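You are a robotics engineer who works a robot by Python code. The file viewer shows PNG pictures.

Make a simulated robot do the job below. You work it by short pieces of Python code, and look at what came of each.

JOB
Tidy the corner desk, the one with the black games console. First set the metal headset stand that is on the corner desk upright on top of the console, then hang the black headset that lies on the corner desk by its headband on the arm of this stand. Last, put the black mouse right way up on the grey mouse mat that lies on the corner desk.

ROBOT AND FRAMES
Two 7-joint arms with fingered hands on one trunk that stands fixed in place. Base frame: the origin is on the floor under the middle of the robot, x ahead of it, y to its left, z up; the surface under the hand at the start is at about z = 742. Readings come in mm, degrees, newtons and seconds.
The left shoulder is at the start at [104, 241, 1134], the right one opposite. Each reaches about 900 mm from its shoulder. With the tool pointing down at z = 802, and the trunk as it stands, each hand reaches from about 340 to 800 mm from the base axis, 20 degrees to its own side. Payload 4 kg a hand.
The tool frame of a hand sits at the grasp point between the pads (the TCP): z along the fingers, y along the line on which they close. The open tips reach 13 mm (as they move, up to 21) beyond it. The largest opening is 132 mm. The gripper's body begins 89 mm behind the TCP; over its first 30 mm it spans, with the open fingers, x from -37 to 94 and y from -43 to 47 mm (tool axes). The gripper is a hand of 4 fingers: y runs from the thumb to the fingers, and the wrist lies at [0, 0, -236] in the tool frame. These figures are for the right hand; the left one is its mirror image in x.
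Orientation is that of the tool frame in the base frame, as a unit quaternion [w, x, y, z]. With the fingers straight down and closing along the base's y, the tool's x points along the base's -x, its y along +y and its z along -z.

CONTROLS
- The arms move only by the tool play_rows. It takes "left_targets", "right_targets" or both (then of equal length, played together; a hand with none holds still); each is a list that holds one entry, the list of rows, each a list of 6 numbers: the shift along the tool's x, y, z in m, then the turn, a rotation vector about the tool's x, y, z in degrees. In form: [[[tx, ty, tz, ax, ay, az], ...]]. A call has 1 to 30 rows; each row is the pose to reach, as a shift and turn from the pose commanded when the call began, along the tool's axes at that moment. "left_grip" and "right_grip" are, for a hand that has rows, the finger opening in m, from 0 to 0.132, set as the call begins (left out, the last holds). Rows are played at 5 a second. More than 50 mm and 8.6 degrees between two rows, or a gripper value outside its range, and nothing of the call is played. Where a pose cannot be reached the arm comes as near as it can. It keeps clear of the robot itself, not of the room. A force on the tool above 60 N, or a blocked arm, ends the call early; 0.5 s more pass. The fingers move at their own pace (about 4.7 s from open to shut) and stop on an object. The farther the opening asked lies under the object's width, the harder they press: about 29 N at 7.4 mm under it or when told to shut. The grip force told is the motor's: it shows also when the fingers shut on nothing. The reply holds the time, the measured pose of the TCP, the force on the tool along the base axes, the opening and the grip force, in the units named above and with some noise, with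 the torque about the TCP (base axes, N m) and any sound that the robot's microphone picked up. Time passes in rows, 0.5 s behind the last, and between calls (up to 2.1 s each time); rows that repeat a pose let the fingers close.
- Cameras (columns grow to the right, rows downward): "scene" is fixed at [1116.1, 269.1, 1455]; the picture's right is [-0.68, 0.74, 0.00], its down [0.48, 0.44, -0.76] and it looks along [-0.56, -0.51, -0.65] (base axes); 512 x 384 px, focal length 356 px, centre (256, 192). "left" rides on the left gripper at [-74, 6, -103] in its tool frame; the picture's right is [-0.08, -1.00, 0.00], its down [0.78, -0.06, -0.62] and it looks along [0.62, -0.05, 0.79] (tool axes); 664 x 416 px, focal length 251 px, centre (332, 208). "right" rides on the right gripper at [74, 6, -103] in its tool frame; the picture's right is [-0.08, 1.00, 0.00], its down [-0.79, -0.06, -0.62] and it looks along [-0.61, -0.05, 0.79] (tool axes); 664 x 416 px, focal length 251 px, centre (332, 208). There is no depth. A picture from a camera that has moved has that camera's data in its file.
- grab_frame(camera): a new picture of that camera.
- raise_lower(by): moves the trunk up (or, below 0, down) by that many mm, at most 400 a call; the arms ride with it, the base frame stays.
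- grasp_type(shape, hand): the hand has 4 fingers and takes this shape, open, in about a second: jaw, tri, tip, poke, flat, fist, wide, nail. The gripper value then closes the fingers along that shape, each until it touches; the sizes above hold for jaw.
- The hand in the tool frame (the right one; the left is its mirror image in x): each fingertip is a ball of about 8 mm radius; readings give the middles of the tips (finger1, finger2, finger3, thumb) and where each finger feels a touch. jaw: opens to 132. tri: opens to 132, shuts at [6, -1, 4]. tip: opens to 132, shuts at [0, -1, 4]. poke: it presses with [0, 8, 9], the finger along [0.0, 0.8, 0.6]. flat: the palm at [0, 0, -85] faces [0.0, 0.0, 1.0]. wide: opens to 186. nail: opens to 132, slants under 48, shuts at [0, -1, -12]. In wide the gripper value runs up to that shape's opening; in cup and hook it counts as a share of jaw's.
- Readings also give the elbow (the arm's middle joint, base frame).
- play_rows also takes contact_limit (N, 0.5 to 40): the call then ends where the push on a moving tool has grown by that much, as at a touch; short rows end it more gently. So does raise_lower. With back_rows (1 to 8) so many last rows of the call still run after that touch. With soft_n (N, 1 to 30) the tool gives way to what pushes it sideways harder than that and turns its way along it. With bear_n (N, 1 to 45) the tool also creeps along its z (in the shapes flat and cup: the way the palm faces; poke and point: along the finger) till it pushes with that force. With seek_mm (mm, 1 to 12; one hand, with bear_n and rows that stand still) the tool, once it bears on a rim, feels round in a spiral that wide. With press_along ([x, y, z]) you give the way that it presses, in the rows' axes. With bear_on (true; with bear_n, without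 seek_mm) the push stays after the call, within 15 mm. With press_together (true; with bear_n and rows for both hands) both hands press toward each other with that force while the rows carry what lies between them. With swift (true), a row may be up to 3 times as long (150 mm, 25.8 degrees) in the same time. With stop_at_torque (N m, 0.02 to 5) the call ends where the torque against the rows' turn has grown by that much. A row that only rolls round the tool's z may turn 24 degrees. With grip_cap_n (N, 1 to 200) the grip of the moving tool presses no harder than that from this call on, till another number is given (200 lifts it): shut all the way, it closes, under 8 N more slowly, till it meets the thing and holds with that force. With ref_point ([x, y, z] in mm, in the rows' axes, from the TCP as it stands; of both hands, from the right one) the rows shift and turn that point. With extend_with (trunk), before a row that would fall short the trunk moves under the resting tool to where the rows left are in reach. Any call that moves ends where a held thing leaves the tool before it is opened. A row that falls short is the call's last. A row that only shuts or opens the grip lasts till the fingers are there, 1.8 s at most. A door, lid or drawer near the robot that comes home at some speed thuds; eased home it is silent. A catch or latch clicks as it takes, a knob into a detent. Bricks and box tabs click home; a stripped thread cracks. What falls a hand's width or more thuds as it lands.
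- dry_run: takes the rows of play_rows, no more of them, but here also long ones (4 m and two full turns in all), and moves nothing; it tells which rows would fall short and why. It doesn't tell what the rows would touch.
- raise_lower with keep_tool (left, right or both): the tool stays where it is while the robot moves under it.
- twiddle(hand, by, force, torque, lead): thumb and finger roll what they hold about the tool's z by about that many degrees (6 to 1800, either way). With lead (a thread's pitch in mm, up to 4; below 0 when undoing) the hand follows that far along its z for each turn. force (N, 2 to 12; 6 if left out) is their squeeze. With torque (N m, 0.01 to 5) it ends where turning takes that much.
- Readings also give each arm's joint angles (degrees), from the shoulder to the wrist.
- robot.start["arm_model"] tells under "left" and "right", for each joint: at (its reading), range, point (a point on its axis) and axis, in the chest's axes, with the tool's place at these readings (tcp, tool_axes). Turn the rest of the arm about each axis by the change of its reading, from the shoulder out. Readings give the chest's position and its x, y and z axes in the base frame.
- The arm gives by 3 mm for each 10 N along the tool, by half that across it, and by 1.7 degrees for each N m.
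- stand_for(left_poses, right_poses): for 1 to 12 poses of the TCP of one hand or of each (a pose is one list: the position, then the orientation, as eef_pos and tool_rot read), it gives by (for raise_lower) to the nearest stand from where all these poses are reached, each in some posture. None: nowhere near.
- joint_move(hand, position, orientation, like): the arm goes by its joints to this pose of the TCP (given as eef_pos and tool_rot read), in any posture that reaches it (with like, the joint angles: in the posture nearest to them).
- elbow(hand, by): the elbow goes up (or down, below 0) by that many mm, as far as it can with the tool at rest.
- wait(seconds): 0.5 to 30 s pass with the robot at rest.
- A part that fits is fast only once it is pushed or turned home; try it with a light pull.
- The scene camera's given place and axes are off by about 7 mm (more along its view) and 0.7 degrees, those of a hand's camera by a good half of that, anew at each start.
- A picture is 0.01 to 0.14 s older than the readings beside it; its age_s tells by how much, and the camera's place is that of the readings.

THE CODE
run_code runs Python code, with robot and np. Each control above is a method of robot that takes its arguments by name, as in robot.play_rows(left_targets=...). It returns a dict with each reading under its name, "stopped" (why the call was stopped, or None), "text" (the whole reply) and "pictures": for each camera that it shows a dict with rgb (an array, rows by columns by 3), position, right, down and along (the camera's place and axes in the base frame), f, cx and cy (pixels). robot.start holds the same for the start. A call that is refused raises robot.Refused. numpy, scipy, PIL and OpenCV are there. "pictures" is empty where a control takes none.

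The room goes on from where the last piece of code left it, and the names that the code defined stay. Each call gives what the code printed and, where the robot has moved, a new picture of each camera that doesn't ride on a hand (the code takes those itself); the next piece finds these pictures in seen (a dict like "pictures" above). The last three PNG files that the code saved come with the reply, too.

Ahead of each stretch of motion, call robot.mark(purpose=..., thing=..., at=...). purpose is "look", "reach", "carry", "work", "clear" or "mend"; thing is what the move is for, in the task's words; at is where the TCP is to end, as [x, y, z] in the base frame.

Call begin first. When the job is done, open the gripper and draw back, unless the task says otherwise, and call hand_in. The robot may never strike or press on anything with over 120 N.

Request:
begin()

```text
The code runs in /workdir/runs/start0.
clock: 0.0
left_eef_pos: [461.6, 2.9, 1136.0]
left_tool_rot: [0.001, 0.0, 1.0, 0.0]
left_contact_force: [-0.5, -0.8, 0.2]
left_wrist_torque: [0.05, -0.02, 0.03]
left_width: 131.8
left_grip_force: 0.0
left_shape: jaw
left_fingertips: [[-23.1, 74.0, 5.3], [0.5, 73.9, 4.9], [23.6, 73.9, 4.5], [0.2, -76.1, 3.9]]
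left_joint angles: [145.7, 15.2, 77.9, 95.1, 131.7, 88.0, -15.4]
left_elbow: [354.6, 300.7, 1363.5]
right_eef_pos: [446.1, -454.7, 1131.0]
right_tool_rot: [0.0, 0.0, 1.0, -0.001]
right_contact_force: [-0.8, 0.4, 0.2]
right_wrist_torque: [-0.01, 0.0, 0.02]
right_width: 132.0
right_grip_force: 0.1
right_shape: jaw
right_fingertips: [[22.7, 73.2, 4.8], [0.1, 74.1, 4.4], [-23.3, 73.8, 5.3], [1.0, -75.1, 4.6]]
right_joint angles: [156.1, -16.9, -66.3, 101.2, -140.1, 80.2, 21.7]
right_elbow: [312.7, -169.4, 1400.1]
trunk travel left (down, up): [-149.0, 202.0]
chest position: [84.3, 0.2, 1138.2]
chest axes: [[0.9778, -0.0004, -0.2094], [0.0004, 1.0, 0.0], [0.2094, -0.0001, 0.9778]]
at 0 s; pictures: scene
```

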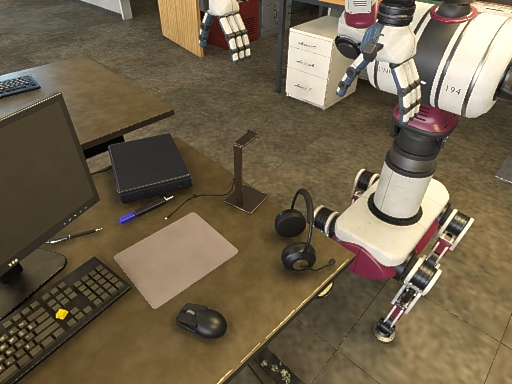

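```python
from PIL import Image
import json
print({k:(v if k not in('pictures','text') else '') for k,v in robot.start.items()})
P={}
for c in ['scene','left','right']:
    r=robot.grab_frame(camera=c)
    p=r['pictures'][c]; P[c]=p
    print(c,{k:v for k,v in p.items() if k!='rgb'})
    im=Image.fromarray(np.array(p['rgb']).astype('uint8'))
    im.resize((im.width*(3 if c=='scene' else 2),im.height*(3 if c=='scene' else 2)),Image.LANCZOS).save(f'{c}0.png')
```

```text
{'stopped': None, 'text': '', 'clock': 0.0, 'left_eef_pos': [461.6, 2.9, 1136.0], 'left_tool_rot': [0.001, 0.0, 1.0, 0.0], 'left_contact_force': [-0.5, -0.8, 0.2], 'left_wrist_torque': [0.05, -0.02, 0.03], 'left_width': 131.8, 'left_grip_force': 0.0, 'left_shape': 'jaw', 'left_fingertips': [[-23.1, 74.0, 5.3], [0.5, 73.9, 4.9], [23.6, 73.9, 4.5], [0.2, -76.1, 3.9]], 'left_joint angles': [145.7, 15.2, 77.9, 95.1, 131.7, 88.0, -15.4], 'left_elbow': [354.6, 300.7, 1363.5], 'right_eef_pos': [446.1, -454.7, 1131.0], 'right_tool_rot': [0.0, 0.0, 1.0, -0.001], 'right_contact_force': [-0.8, 0.4, 0.2], 'right_wrist_torque': [-0.01, 0.0, 0.02], 'right_width': 132.0, 'right_grip_force': 0.1, 'right_shape': 'jaw', 'right_fingertips': [[22.7, 73.2, 4.8], [0.1, 74.1, 4.4], [-23.3, 73.8, 5.3], [1.0, -75.1, 4.6]], 'right_joint angles': [156.1, -16.9, -66.3, 101.2, -140.1, 80.2, 21.7], 'right_elbow': [312.7, -169.4, 1400.1], 'trunk travel left (down, up)': [-149.0, 202.0], 'chest position': [84.3, 0.2, 1138.2], 'chest axes': [[0.9778, -0.0004, -0.2094], [0.0004, 1.0, 0.0], [0.2094, -0.0001, 0.9778]], 'pictures': '', 'arm_model': {'left': {'at': [145.73, 15.2, 77.9, 95.1, 131.7, 88.02, -15.44], 'range': [[-66.0, 170.0], [-23.0, 147.0], [-147.0, 147.0], [2.0, 144.0], [-164.0, 164.0], [-115.0, 115.0], [-172.0, 172.0]], 'point':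 [[20.0, 170.2, 0.0], [20.0, 241.2, 0.0], [76.0, 268.2, 82.1], [216.2, 302.5, 276.6], [260.6, 210.2, 303.3], [318.4, 2.7, 308.1], [330.0, 2.7, 254.4]], 'axis': [[0.0, -1.0, 0.0], [-0.8264, 0.0, 0.5631], [-0.5434, -0.2622, -0.7975], [0.7771, 0.2022, -0.596], [-0.268, 0.9632, -0.0226], [0.9421, 0.2669, 0.2028], [-0.2105, 0.0002, 0.9776]], 'slides': [False, False, False, False, False, False, False], 'tcp': [368.1, 2.7, 77.1], 'tool_axes': [[-0.9776, -0.0006, -0.2105], [-0.0006, 1.0, -0.0003], [0.2105, -0.0002, -0.9776]]}, 'right': {'at': [156.1, -16.92, -66.26, 101.21, -140.1, 80.16, 21.72], 'range': [[-66.0, 170.0], [-23.0, 147.0], [-147.0, 147.0], [2.0, 144.0], [-164.0, 164.0], [-115.0, 115.0], [-172.0, 172.0]], 'point': [[20.0, -170.2, 0.0], [20.0, -241.2, 0.0], [59.9, -211.2, 90.1], [167.5, -167.9, 302.6], [221.6, -257.3, 320.0], [305.9, -454.5, 300.4], [317.4, -454.5, 246.6]], 'axis': [[0.0, -1.0, 0.0], [0.9143, 0.0, -0.4051], [0.3876, 0.2911, 0.8747], [0.7895, 0.3851, -0.478], [0.3916, -0.9156, -0.091], [0.9088, 0.3694, 0.1938], [0.2086, -0.0003, -0.978]], 'slides': [False, False, False, False, False, False, False], 'tcp': [355.2, -454.6, 69.2], 'tool_axes': [[-0.978, 0.0007, -0.2086], [0.0008, 1.0, -0.0001], [0.2086, -0.0003, -0.978]]}}}
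scene {'position': array([1116.1,  269.1, 1455. ]), 'right': array([-0.6763,  0.7366,  0.    ]), 'down': array([ 0.4777,  0.4386, -0.7612]), 'along': array([-0.5607, -0.5148, -0.6486]), 'f': 356.3, 'cx': 256.0, 'cy': 192.0, 'age_s': 0.042}
left {'position': array([ 533.9,    8.5, 1239.4]), 'right': array([ 7.640e-02, -9.971e-01, -4.000e-04]), 'down': array([-0.786 , -0.0604,  0.6153]), 'along': array([-0.6135, -0.0467, -0.7883]), 'f': 250.8, 'cx': 332.0, 'cy': 208.0, 'age_s': 0.013}
right {'position': array([ 374. , -448.9, 1232.8]), 'right': array([ 0.0789,  0.9969, -0.0012]), 'down': array([ 0.7849, -0.0614,  0.6166]), 'along': array([ 0.6145, -0.0496, -0.7873]), 'f': 250.8, 'cx': 332.0, 'cy': 208.0, 'age_s': 0.016}
at 0 s; pictures: scene0.png, left0.png, right0.png
```

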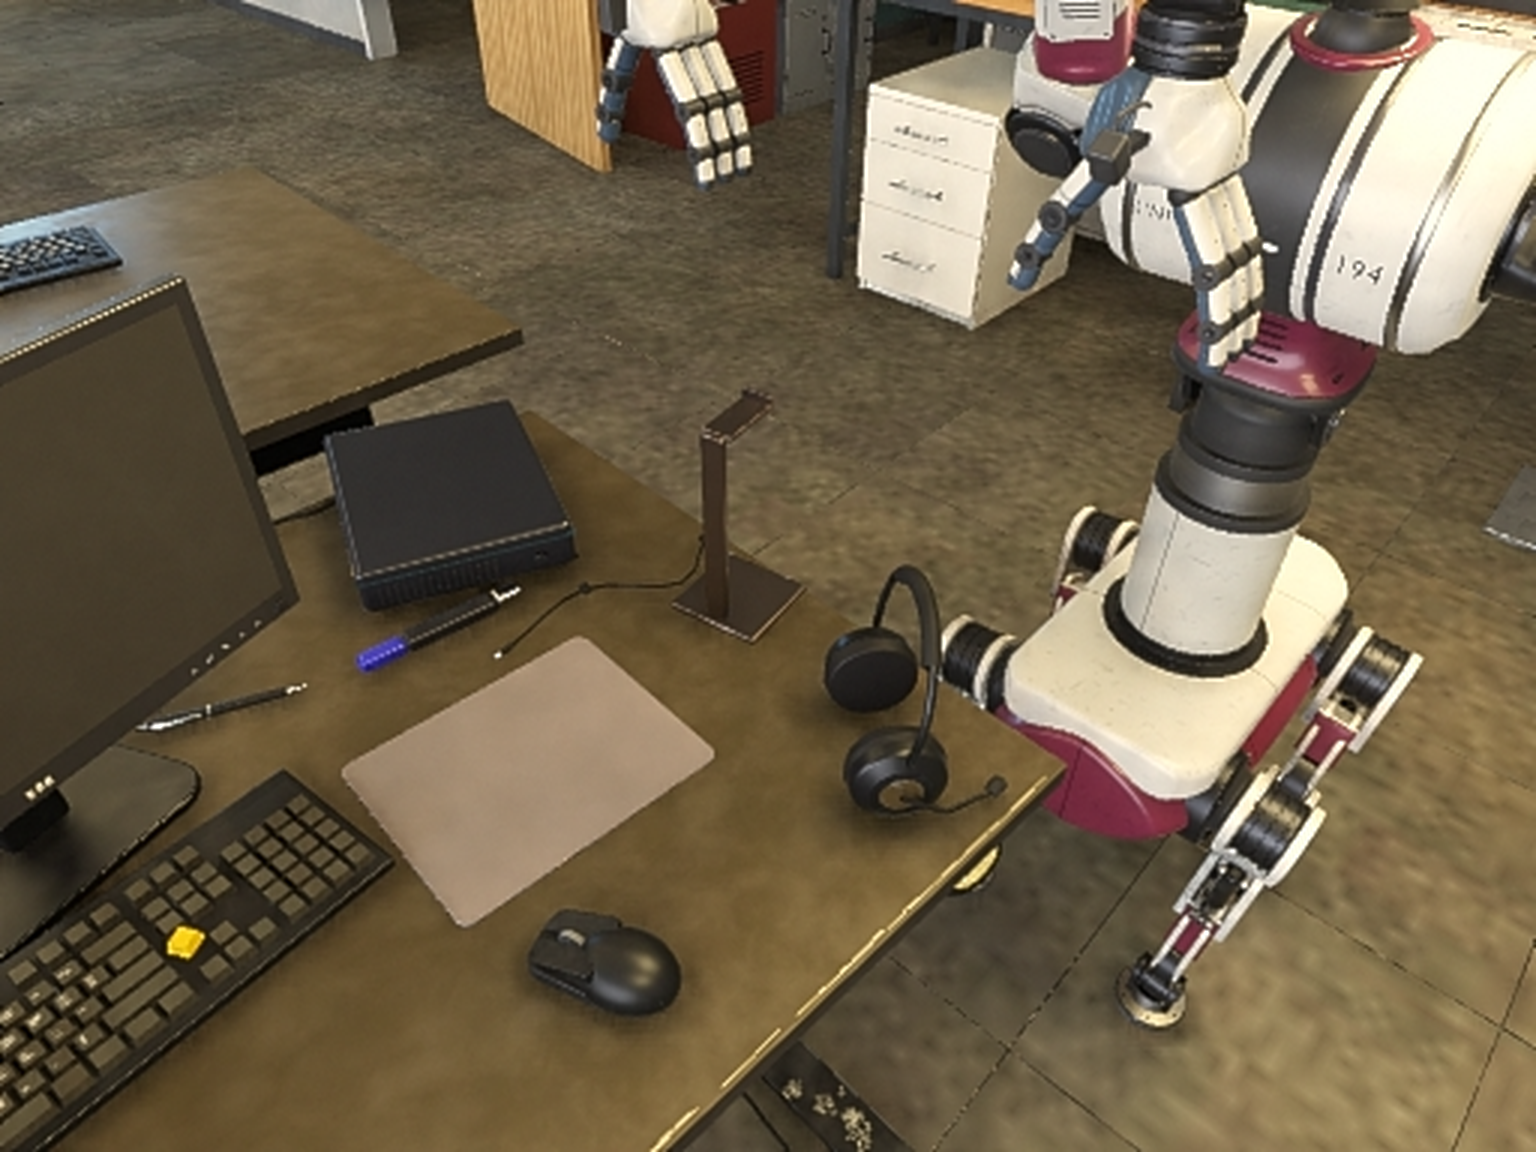

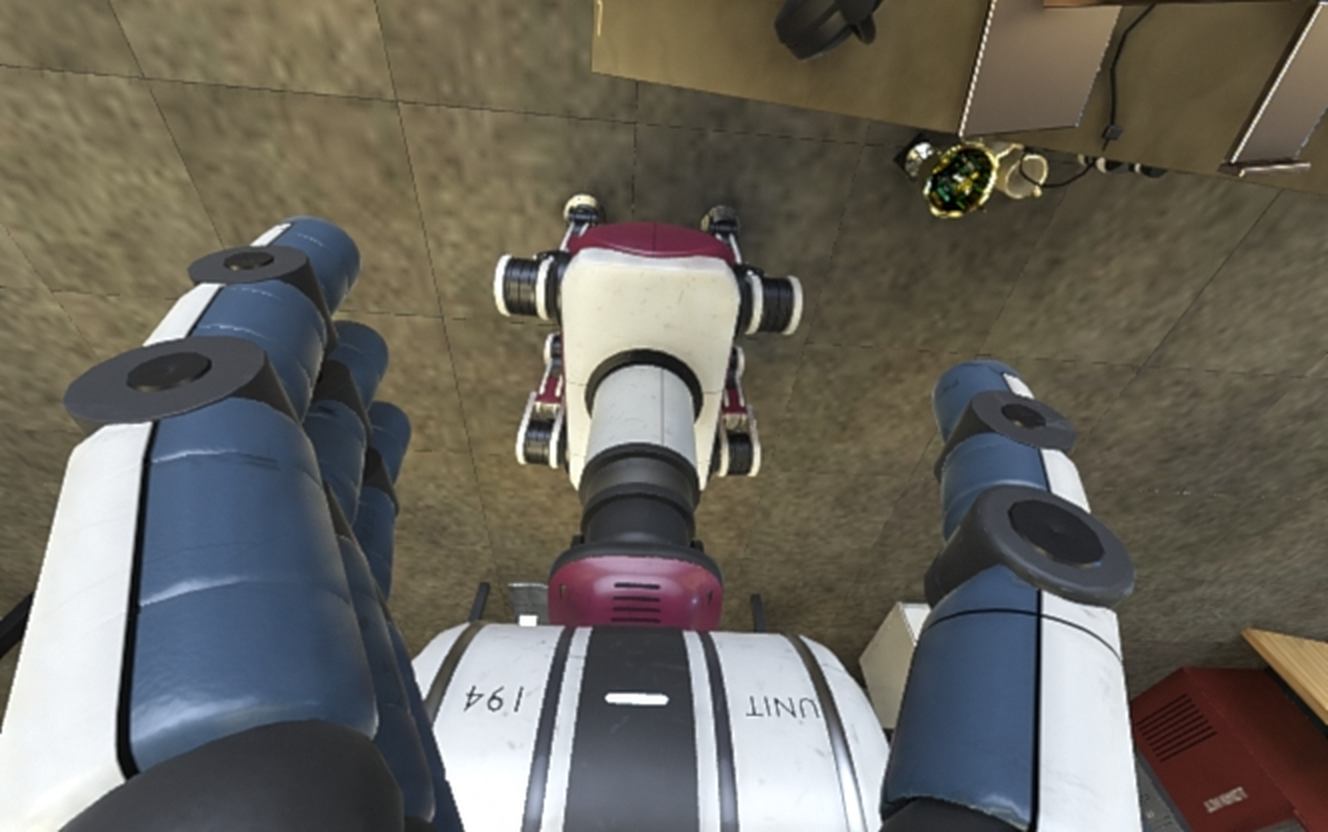

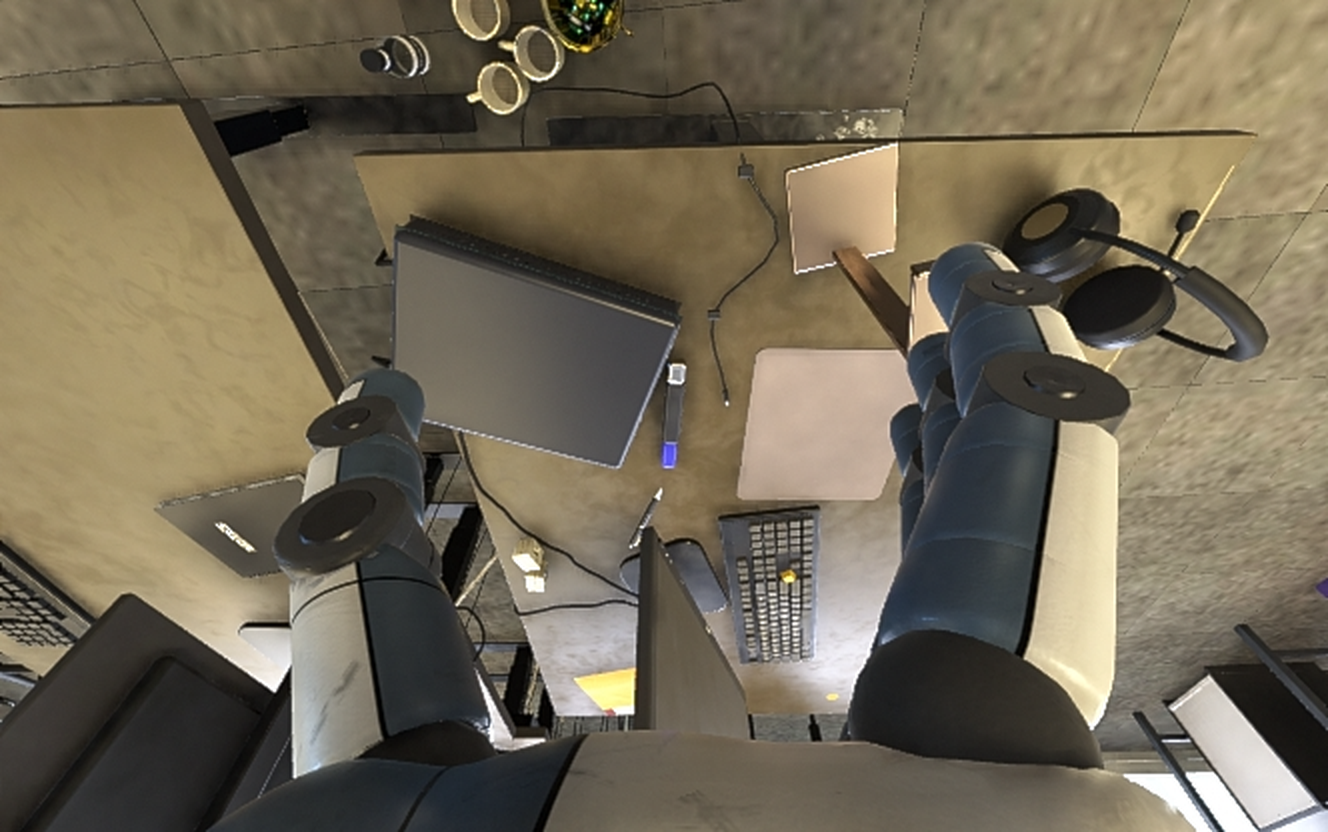

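```python
import cv2
from PIL import ImageDraw
from scipy.spatial.transform import Rotation as Rot, Slerp
def ray(p,u,v):
    d=np.array(p['along'])+np.array(p['right'])*(u-p['cx'])/p['f']+np.array(p['down'])*(v-p['cy'])/p['f']
    return np.array(p['position'],float),d/np.linalg.norm(d)
def onz(p,u,v,z=742):
    o,d=ray(p,u,v); return o+d*(z-o[2])/d[2]
def proj(p,X):
    d=np.array(X,float)-p['position']; z=d@p['along']
    return np.array([p['cx']+p['f']*(d@p['right'])/z,p['cy']+p['f']*(d@p['down'])/z])
def tri(*obs):
    A=np.zeros((3,3));b=np.zeros(3);rs=[]
    for p,u,v in obs:
        o,d=ray(p,u,v);M=np.eye(3)-np.outer(d,d);A+=M;b+=M@o;rs.append((o,M))
    X=np.linalg.solve(A,b)
    return X.round(1),[round(float(np.linalg.norm(M@(X-o))),1) for o,M in rs]
def crop(p,box,s,name,step=10,gamma=1.0,pts=None,lines=None):
    a=np.array(p['rgb']).astype(float)
    a=(255*(a/255)**gamma).clip(0,255).astype('uint8')
    x0,y0,x1,y1=box
    im=Image.fromarray(a).crop(box).resize((int((x1-x0)*s),int((y1-y0)*s)),Image.BICUBIC)
    d=ImageDraw.Draw(im)
    for x in range((x0+step-1)//step*step,x1,step):
        d.line([((x-x0)*s,0),((x-x0)*s,8)],fill=(255,255,0)); d.text(((x-x0)*s+2,8),str(x),fill=(255,255,0))
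        for y in range((y0+step-1)//step*step,y1,step):
            X,Y=(x-x0)*s,(y-y0)*s; d.ellipse([X-1,Y-1,X+1,Y+1],fill=(0,255,255))
    for y in range((y0+step-1)//step*step,y1,step):
        d.line([(0,(y-y0)*s),(8,(y-y0)*s)],fill=(255,255,0)); d.text((10,(y-y0)*s-5),str(y),fill=(255,255,0))
    if pts is not None:
        for X in pts:
            u,v=proj(p,X); u=(u-x0)*s;v=(v-y0)*s; d.ellipse([u-3,v-3,u+3,v+3],outline=(255,0,0))
    if lines is not None:
        for L in lines:
            q=[tuple((proj(p,X)-[x0,y0])*s) for X in L]; d.line(q,fill=(0,255,0))
    im.save(name)
def avg(cam,n=6):
    ps=[robot.grab_frame(camera=cam)['pictures'][cam] for _ in range(n)]
    p=dict(ps[-1]); p['rgb']=np.mean([np.array(q['rgb'],float) for q in ps],0)
    for k in ['position','right','down','along']: p[k]=np.mean([q[k] for q in ps],0)
    return p
P={c:avg(c) for c in ['scene','left','right']}
crop(P['scene'],(200,115,350,285),7,'a.png',gamma=.7)
crop(P['right'],(370,55,650,200),5,'b.png',gamma=.7)
crop(P['left'],(370,0,664,110),5,'c.png',gamma=.7)
```

```text
at 0 s; pictures: a.png, b.png, c.png
```

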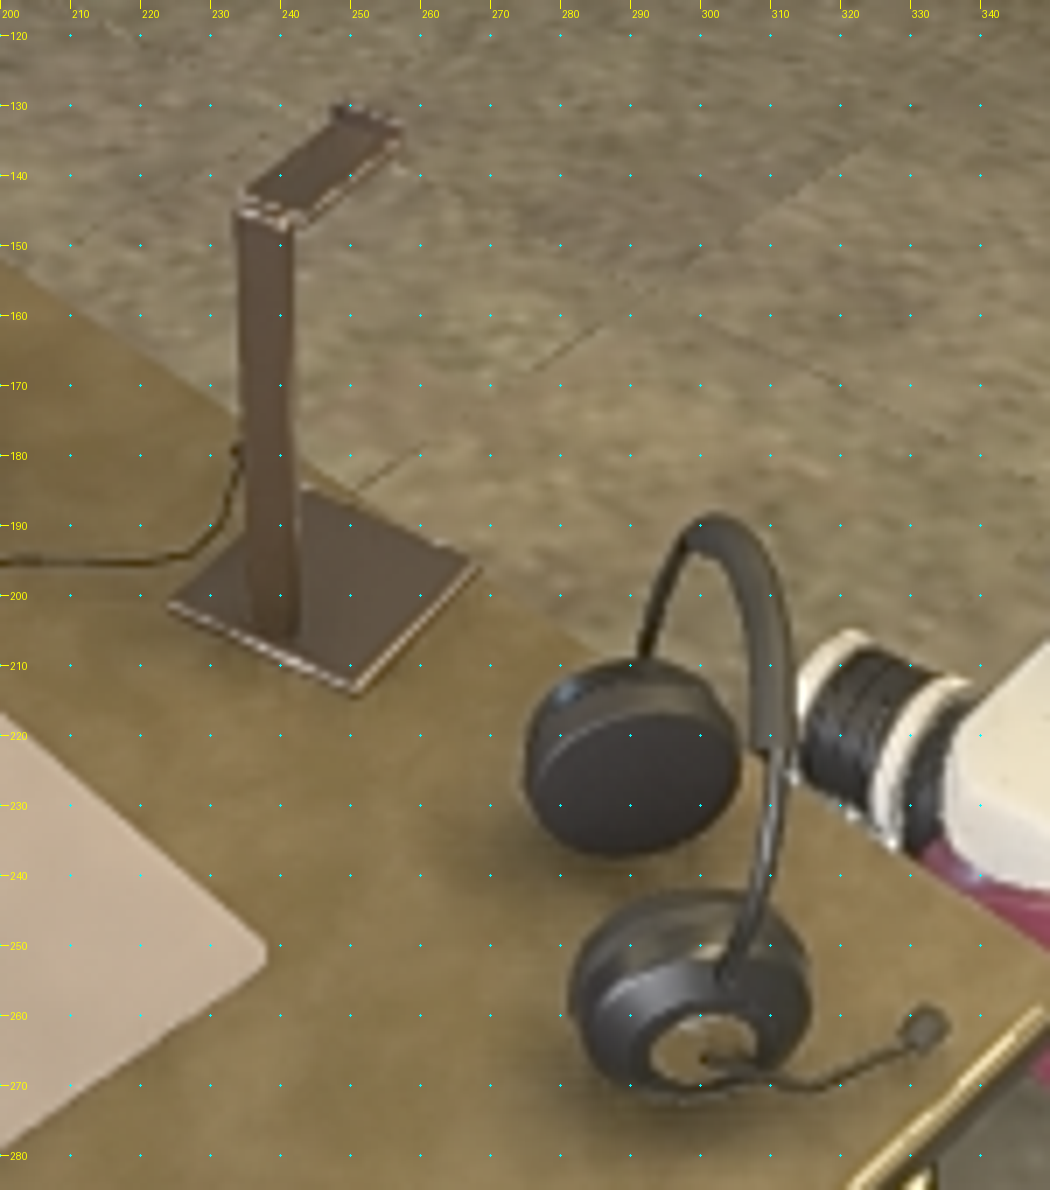

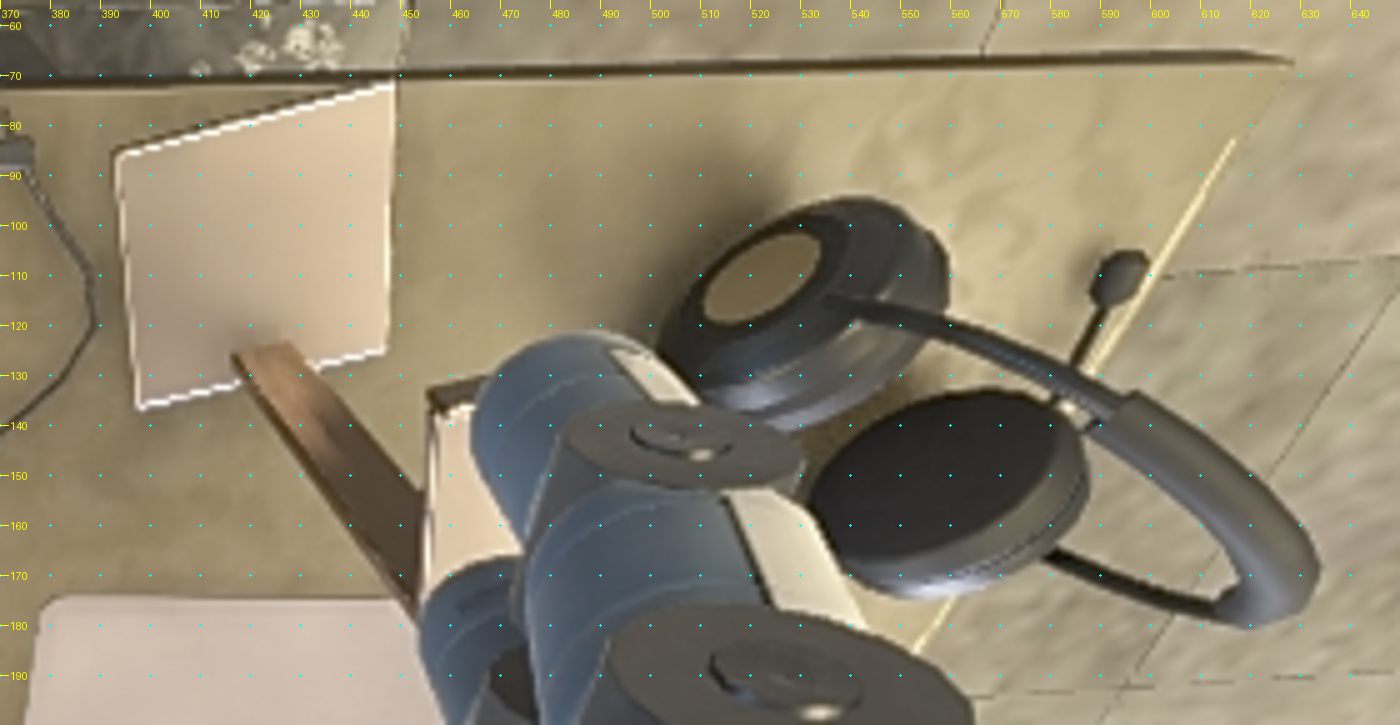

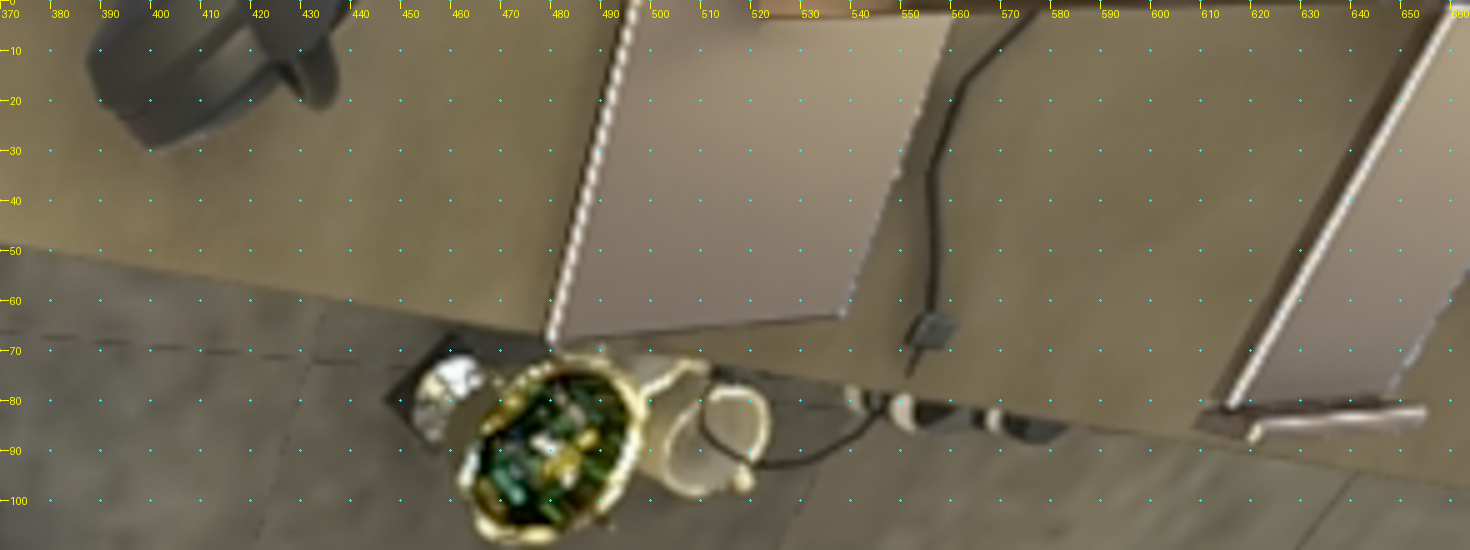

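```python
S,L,R=P['scene'],P['left'],P['right']
print('base near-left',tri((S,268.7,195.7),(R,448.7,72),(L,480.3,68.5)))
print('base near-right',tri((R,393.2,86),(L,538.8,63)))
print('base far-left',tri((S,250.8,213.3),(R,447,125.3)))
print('base far-right',tri((S,223.8,201),(R,397.6,136.6)))
print('desk corner',tri((S,355,256),(R,628.5,67.7),(L,296,36)))
print('lip',tri((S,247.6,130.4),(R,455.7,132.5),(L,655,82)))
print('lip l',tri((S,257.5,133.3),(L,621,85.5)))
print('arm tip r',tri((R,457,137.5),(L,647,79.5)))
print('arm tip l',tri((S,256,136),(L,616,81)))
print('cup1',tri((S,290,222),(R,531,117)))
print('cup2',tri((S,298.5,257.5),(R,560,153)))
print('mic',tri((S,332,262),(R,594,110.5)))
print('top',tri((S,306,195),(R,628,168)))
print('padend far',tri((S,310,222),(R,614,177)))
print('padend near',tri((S,299,192),(R,595,137)))
for n,u,v in [('a',268.7,195.7),('b',250.8,213.3),('c',223.8,201)]: print(onz(S,u,v,748))
for u,v in [(448.7,72),(393.2,86),(447,125.3),(397.6,136.6),(416,125.5),(427.5,123)]: print(onz(R,u,v,748))
crop(S,(95,120,250,320),5.5,'a.png',gamma=.7)
crop(R,(170,70,460,260),5,'b.png',gamma=.7)
crop(S,(160,290,240,350),14,'c.png',gamma=.6)
```

```text
base near-left (array([ 477. , -256.8,  738.7]), [6.2, 6.1, 1.7])
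base near-right (array([ 489.7, -349.7,  746.1]), [3.0, 3.0])
base far-left (array([ 573.4, -240.8,  740. ]), [6.5, 6.5])
base far-right (array([ 589.8, -336.4,  739.4]), [6.7, 6.7])
desk corner (array([497.8,  62.1, 730.5]), [8.9, 6.1, 4.3])
lip (array([ 500.4, -321.8,  954.1]), [5.5, 8.5, 5.5])
lip l (array([ 496.7, -295.7,  952.1]), [2.3, 2.3])
arm tip r (array([ 501.8, -315.5,  955.7]), [2.9, 2.9])
arm tip l (array([ 499.2, -298.3,  942.7]), [1.4, 1.4])
cup1 (array([ 554.7, -113.1,  779.5]), [7.7, 7.7])
cup2 (array([632.8, -24.9, 775.9]), [7.5, 7.5])
mic (array([564.5,  29.7, 742.3]), [6.1, 6.1])
top (array([580.5, -59.1, 923.4]), [6.5, 6.5])
padend far (array([617.4, -21.1, 887.6]), [2.8, 2.8])
padend near (array([547.9, -97.6, 890.7]), [9.1, 9.1])
[ 491.65552364 -252.11616696  748.        ]
[ 584.12520806 -239.50651772  748.        ]
[ 599.99013489 -334.64127261  748.        ]
[ 471.45493088 -255.55194011  748.        ]
[ 486.31127208 -349.2548306   748.        ]
[ 565.6667123  -239.67586503  748.        ]
[ 581.22027591 -333.81879403  748.        ]
[ 561.32374574 -299.87339337  748.        ]
[ 558.11245392 -278.26949269  748.        ]
at 0 s; pictures: a.png, b.png, c.png
```

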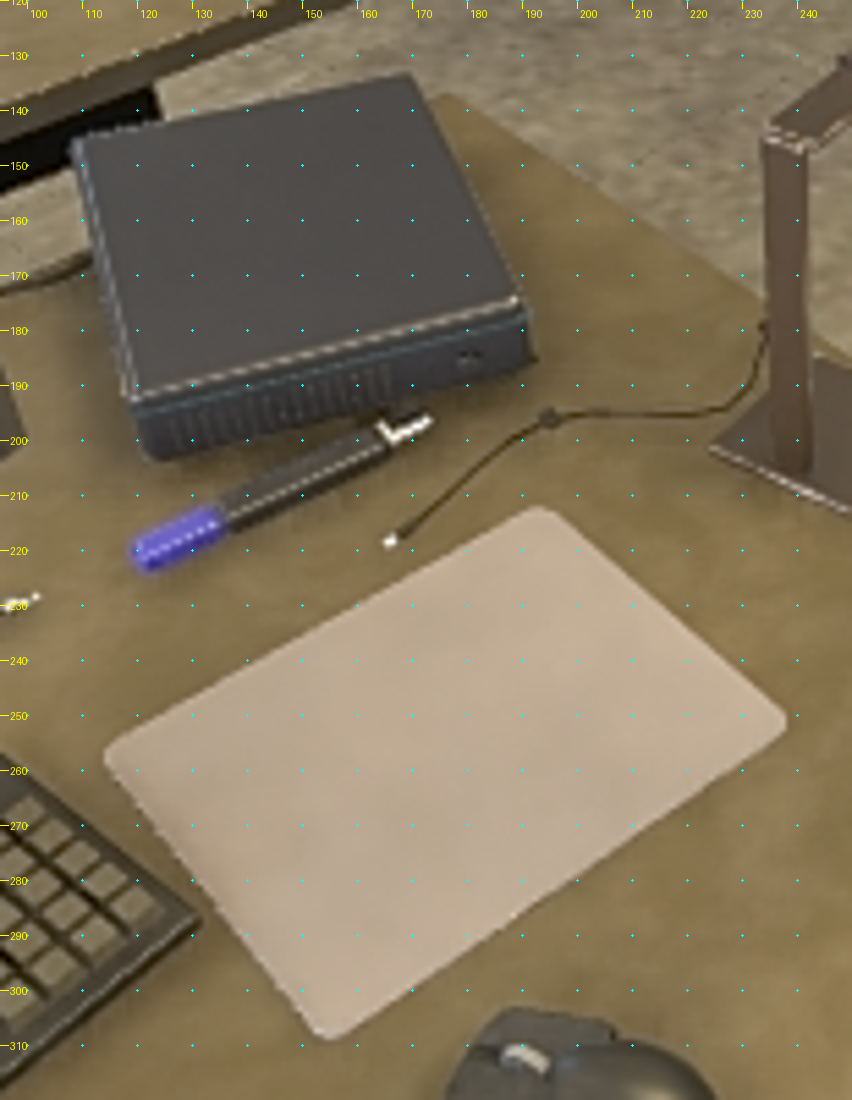

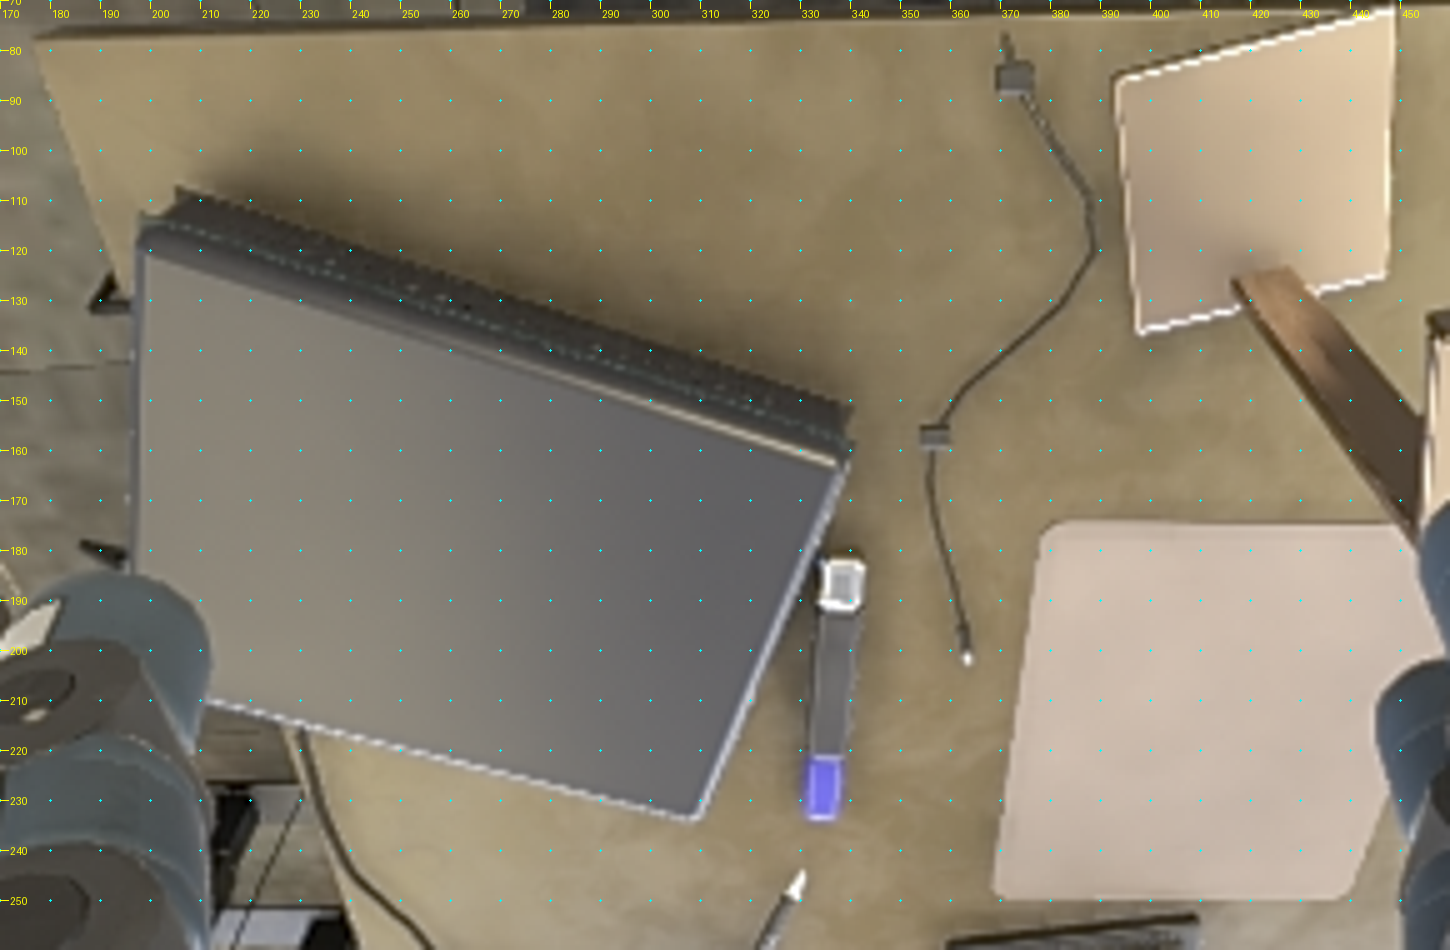

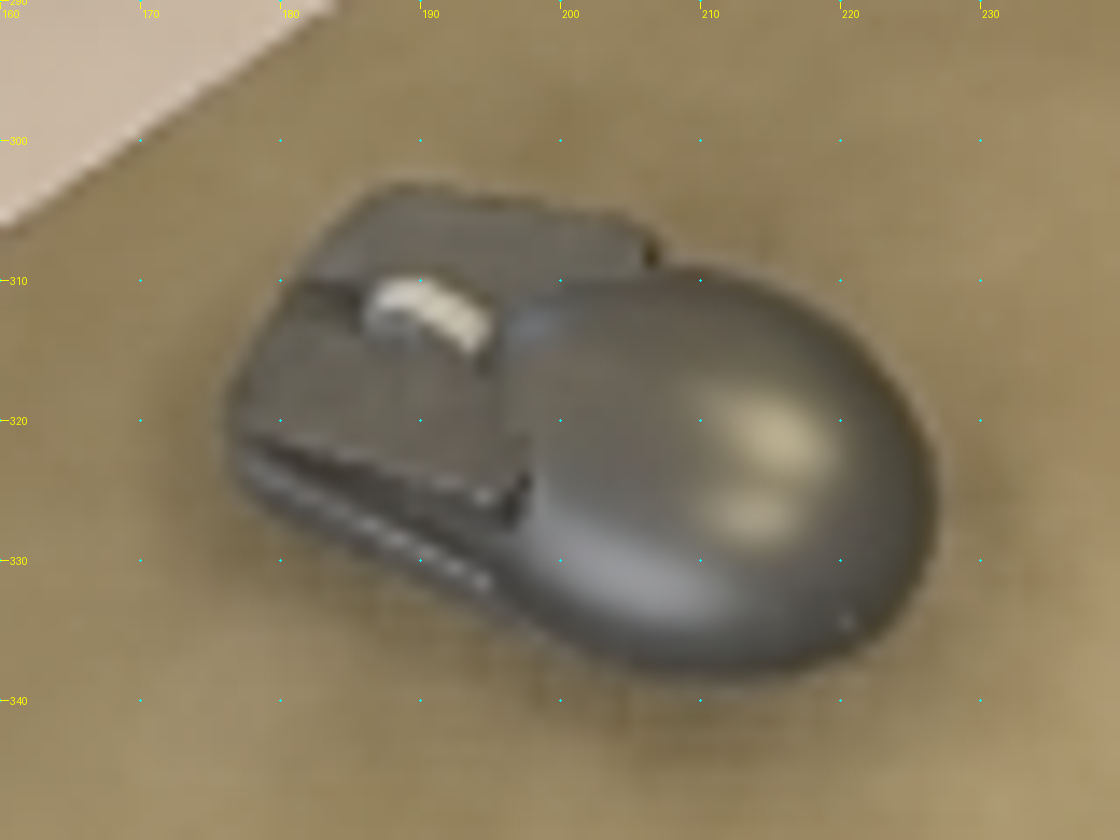

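```python
def Rq(q): return Rot.from_quat([q[1],q[2],q[3],q[0]]).as_matrix()
def qR(M):
    q=Rot.from_matrix(M).as_quat(); return [float(q[3]),float(q[0]),float(q[1]),float(q[2])]
st=robot.start
tips={h:[np.array(st[h+'_eef_pos'])+Rq(st[h+'_tool_rot'])@np.array(t) for t in st[h+'_fingertips']] for h in['left','right']}
crop(S,(185,0,440,135),5.5,'a.png',pts=tips['left']+tips['right'])
crop(R,(130,100,560,300),3.3,'b.png',pts=tips['right'],step=20)
crop(L,(90,20,560,300),3,'c.png',pts=tips['left'],step=20)
```

```text
at 0 s; pictures: a.png, b.png, c.png
```

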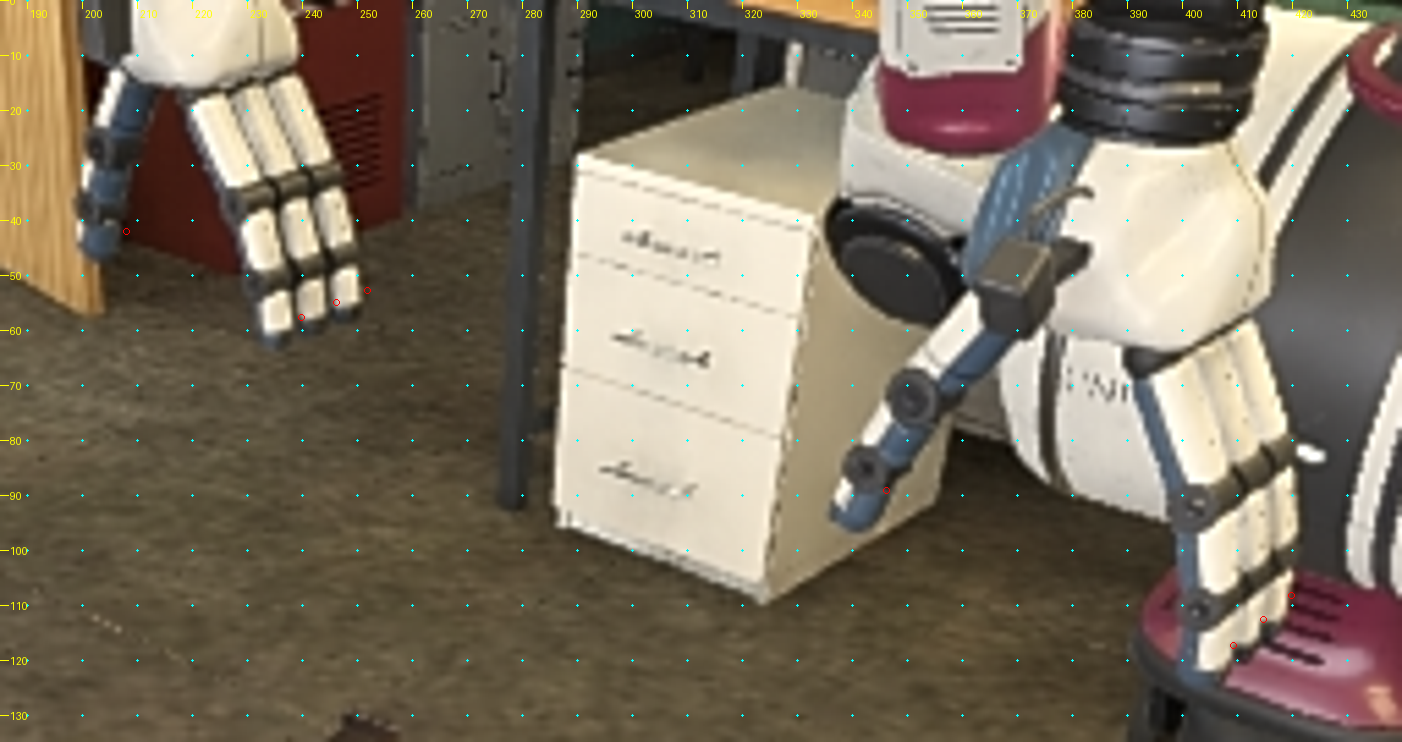

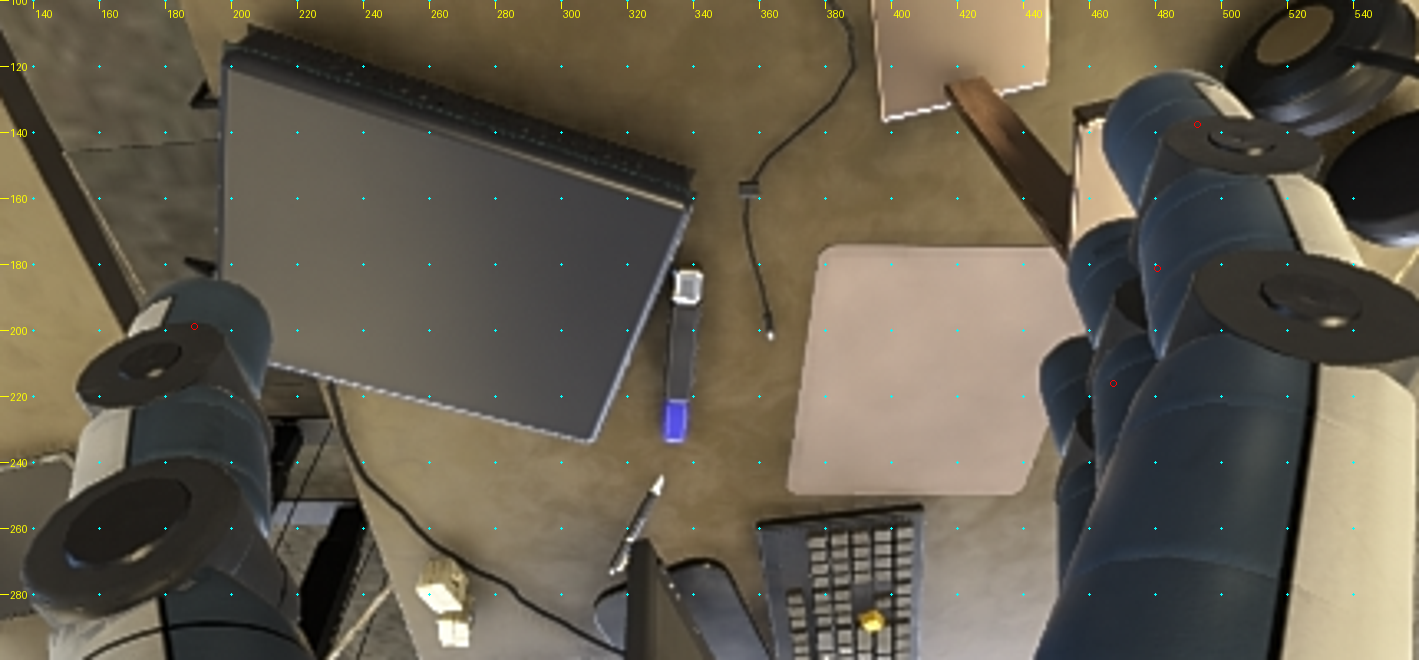

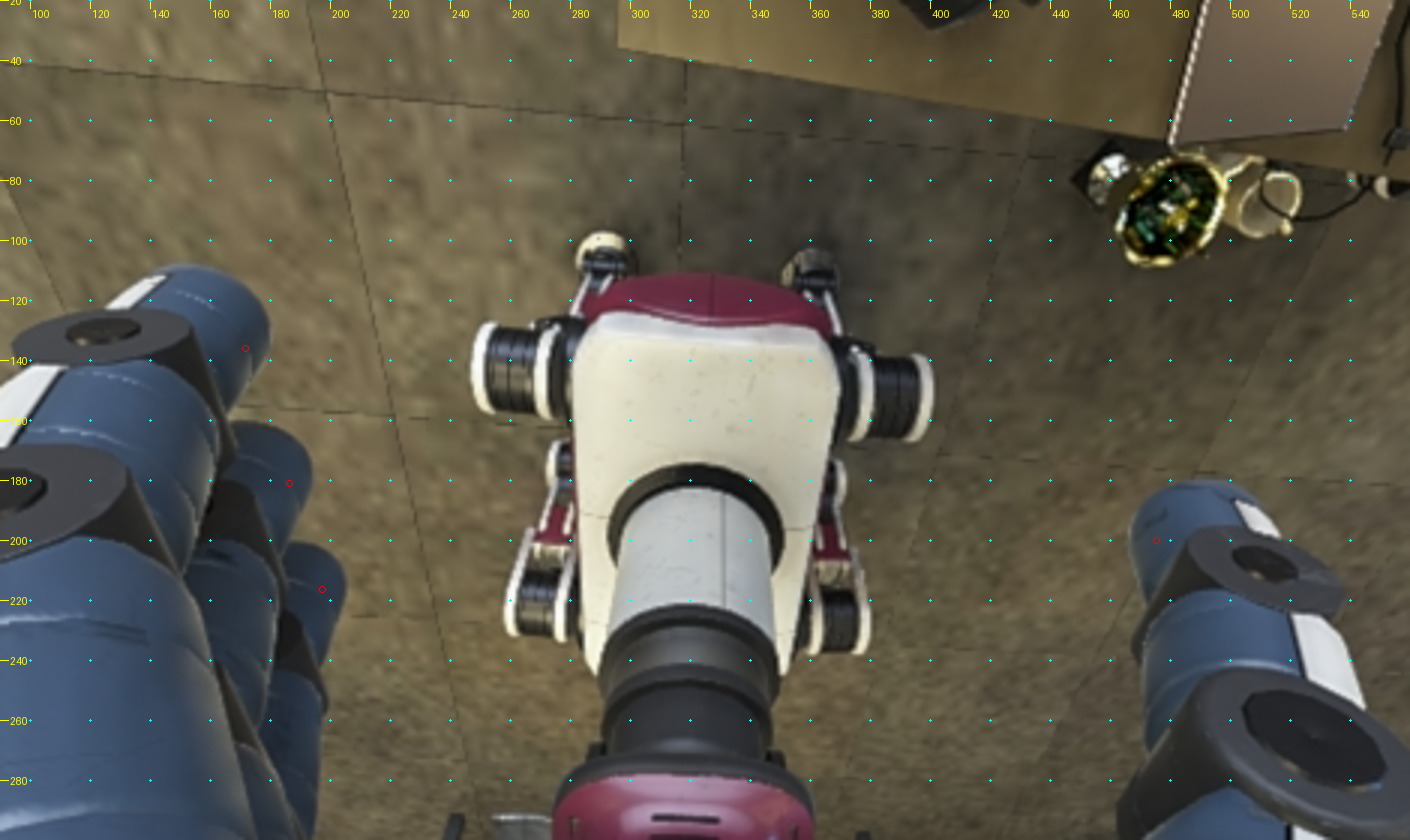

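```python
from scipy.optimize import least_squares
def corr(p,c):
    M=np.array([p['right'],p['down'],p['along']],float).T
    U,_,Vt=np.linalg.svd(M);M=U@Vt
    M2=M@Rot.from_rotvec(np.radians(c[3:6])).as_matrix()
    q=dict(p);q['position']=np.array(p['position'])+M@c[:3];q['right'],q['down'],q['along']=M2.T
    return q
V={'S':('scene',P['scene']),'L':('left',P['left']),'R':('right',P['right'])}
pts={ # name: (obs, zprior)
'bNL':([('S',268.7,195.7),('R',448.7,72),('L',480.3,68.5)],'base'),
'bNR':([('R',393.2,86),('L',538.8,63)],'base'),
'bFL':([('S',250.8,213.3),('R',447,125.3)],'base'),
'bFR':([('S',223.8,201),('R',397.6,136.6)],'base'),
'd1':([('S',355,256),('R',628.5,67.7),('L',296,36)],'desk'),
'd2':([('S',176,136.5),('R',176.8,78)],'desk'),
'clip':([('S',195,195.8),('R',357,157.5)],None),
'ctip':([('S',166,218.3),('R',363.5,201.5)],None),
'clip2':([('R',372.8,86),('L',556.5,65.5)],None),
'm1':([('S',193.2,210.8),('R',378.5,174)],'mat'),
'm2':([('S',112.8,256.7),('R',368,250)],'mat'),
'm3':([('S',154,310.5),('R',439,250)],'mat'),
'c1':([('S',189.3,174.3),('R',338,163)],'con'),
'c2':([('S',119.3,192.5),('R',309.5,234)],'con'),
'c3':([('S',169.3,133.3),('R',198.2,120.3)],'con'),
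'key':([('S',61.7,314),('R',394,288)],None),
'lipR':([('S',247.8,130.2),('R',455.9,134),('L',655,82)],None),
'lipL':([('S',257.3,133.3),('L',621,85.5)],None),
'mic':([('S',332,262),('R',594,110.5)],None),
}
known=[('S',tips['right'][3],203,44.2,1),('S',tips['right'][2],234.5,60,1),('S',tips['right'][0],247,55,1),('S',tips['left'][3],340.8,92,1),('S',tips['left'][0],404,120.5,1.2),
('R',tips['right'][0],486,141,4),('R',tips['right'][1],473,183,4),('R',tips['right'][2],462,217.5,4),('R',tips['right'][3],192.5,201.5,4),
('L',tips['left'][0],158,128,4),('L',tips['left'][1],174,177.5,4),('L',tips['left'][2],188,216,4),('L',tips['left'][3],486,197,4)]
def BA():
    names=list(pts); zs=['desk','base','mat','con']
    x0=np.r_[np.zeros(18),[742,747,744,790],np.concatenate([tri(*[(V[c][1],u,v) for c,u,v in pts[n][0]])[0] for n in names])]
    def un(x): return {'scene':x[:6],'left':x[6:12],'right':x[12:18]}
    def f(x):
        C=un(x); W={k:corr(p,C[c]) for k,(c,p) in V.items()}; Z=dict(zip(zs,x[18:22]))
        r=list(x[:6]/[5,5,8,.5,.5,.5])+list(x[6:12]/[3,3,4.5,.3,.3,.3])+list(x[12:18]/[3,3,4.5,.3,.3,.3])
        r+=[(Z['desk']-742)/2,(Z['mat']-Z['desk']-3)/1.5,(Z['base']-Z['desk']-6)/3]
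        for i,n in enumerate(names):
            X=x[22+3*i:25+3*i]
            for c,u,v in pts[n][0]: r+=list((proj(W[c],X)-[u,v])/.6)
            if pts[n][1]: r.append((X[2]-Z[pts[n][1]])/.3)
        for c,X,u,v,s in known: r+=list((proj(W[c],X)-[u,v])/s)
        return np.array(r)
    s=least_squares(f,x0,loss='soft_l1')
    x=s.x;C=un(x)
    print('cost',s.cost,len(s.fun),{k:v.round(2) for k,v in C.items()},x[18:22].round(1))
    X={n:x[22+3*i:25+3*i] for i,n in enumerate(names)}
    W={k:corr(p,C[c]) for k,(c,p) in V.items()}
    for n in names: print(n,X[n].round(1),[(proj(W[c],X[n])-[u,v]).round(1).tolist() for c,u,v in pts[n][0]])
    return C,W,X
np.set_printoptions(suppress=True,precision=2)
C,W,X=BA()
S,L,R=W['S'],W['L'],W['R']
print('arm tip r',tri((R,457,137.5),(L,647,79.5)))
print('arm tip l',tri((S,256,136),(L,616,81)))
print('cup1',tri((S,290,223),(R,531,118)))
print('cup2',tri((S,298.5,257.5),(R,560,153)))
print('top',tri((S,306,195),(R,628,168)))
print('padend far',tri((S,310,222),(R,614,177)))
print('padend near',tri((S,299,192),(R,595,137)))
print('cup1 attach',tri((S,292,209),(R,548,117.5)))
```

```text
cost 14.790366374663758 141 {'scene': array([ 1.58, -3.91,  2.48,  0.16,  0.74, -0.15]), 'left': array([-0.33,  1.23, 10.83,  0.18, -0.13,  0.21]), 'right': array([ 0.86, -0.11, -4.23, -0.03, -0.04,  0.41])} [740.2 746.3 743.2 795.1]
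bNL [ 471.  -250.4  746.3] [[-0.2, -0.3], [0.4, -0.4], [0.2, -0.3]]
bNR [ 485.7 -345.6  746.3] [[0.2, -0.2], [0.2, -0.1]]
bFL [ 566.7 -235.6  746.4] [[-0.1, 0.3], [-0.1, -0.2]]
bFR [ 581.9 -331.   746.4] [[0.0, 0.2], [-0.1, -0.1]]
d1 [493.3  64.3 740.2] [[0.5, -0.5], [-0.1, 0.3], [-0.0, 0.1]]
d2 [ 441.5 -730.7  740.2] [[1.2, 0.1], [-0.2, 0.2]]
clip [ 622.6 -414.1  744.7] [[0.2, 0.0], [-0.1, 0.1]]
ctip [ 742.  -400.7  744.3] [[-0.1, -0.0], [0.1, -0.1]]
clip2 [ 483.8 -381.7  741. ] [[0.0, -0.1], [0.1, -0.1]]
m1 [ 668.7 -367.   743.2] [[0.5, 0.2], [-0.3, 0.1]]
m2 [ 917.5 -388.7  743.2] [[-0.2, -0.1], [0.2, -0.2]]
m3 [ 937.  -185.2  743.2] [[0.0, -0.1], [0.0, 0.2]]
c1 [ 605.  -454.8  795.2] [[-0.1, 0.2], [-0.0, -0.1]]
c2 [ 792.5 -537.2  795.1] [[0.1, -0.6], [0.1, 0.4]]
c3 [ 500.6 -692.5  795.2] [[-0.6, 0.3], [0.1, -0.3]]
key [1079.4 -308.6  764.9] [[0.0, 0.0], [-0.0, 0.0]]
lipR [ 495.5 -314.9  958.6] [[-0.7, -0.1], [-0.1, 1.8], [-0.3, 0.4]]
lipL [ 490.6 -282.3  960. ] [[-0.1, -0.1], [-0.0, -0.0]]
mic [560.4  34.5 750.6] [[-0.0, 0.0], [0.0, -0.0]]
arm tip r (array([ 498.2, -310.9,  954.4]), [1.4, 1.4])
arm tip l (array([ 493. , -284.2,  951.2]), [0.5, 0.5])
cup1 (array([ 551.5, -106.5,  785.7]), [1.2, 1.2])
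cup2 (array([628. , -20.8, 783.6]), [1.3, 1.3])
top (array([576.6, -54.5, 929.9]), [1.0, 1.0])
padend far (array([613.5, -16.9, 894.6]), [2.8, 2.8])
padend near (array([543.5, -92.6, 897.2]), [3.3, 3.3])
cup1 attach (array([ 538.6, -111.1,  825.2]), [3.3, 3.3])
at 0 s; pictures: none, as the robot has not moved
```

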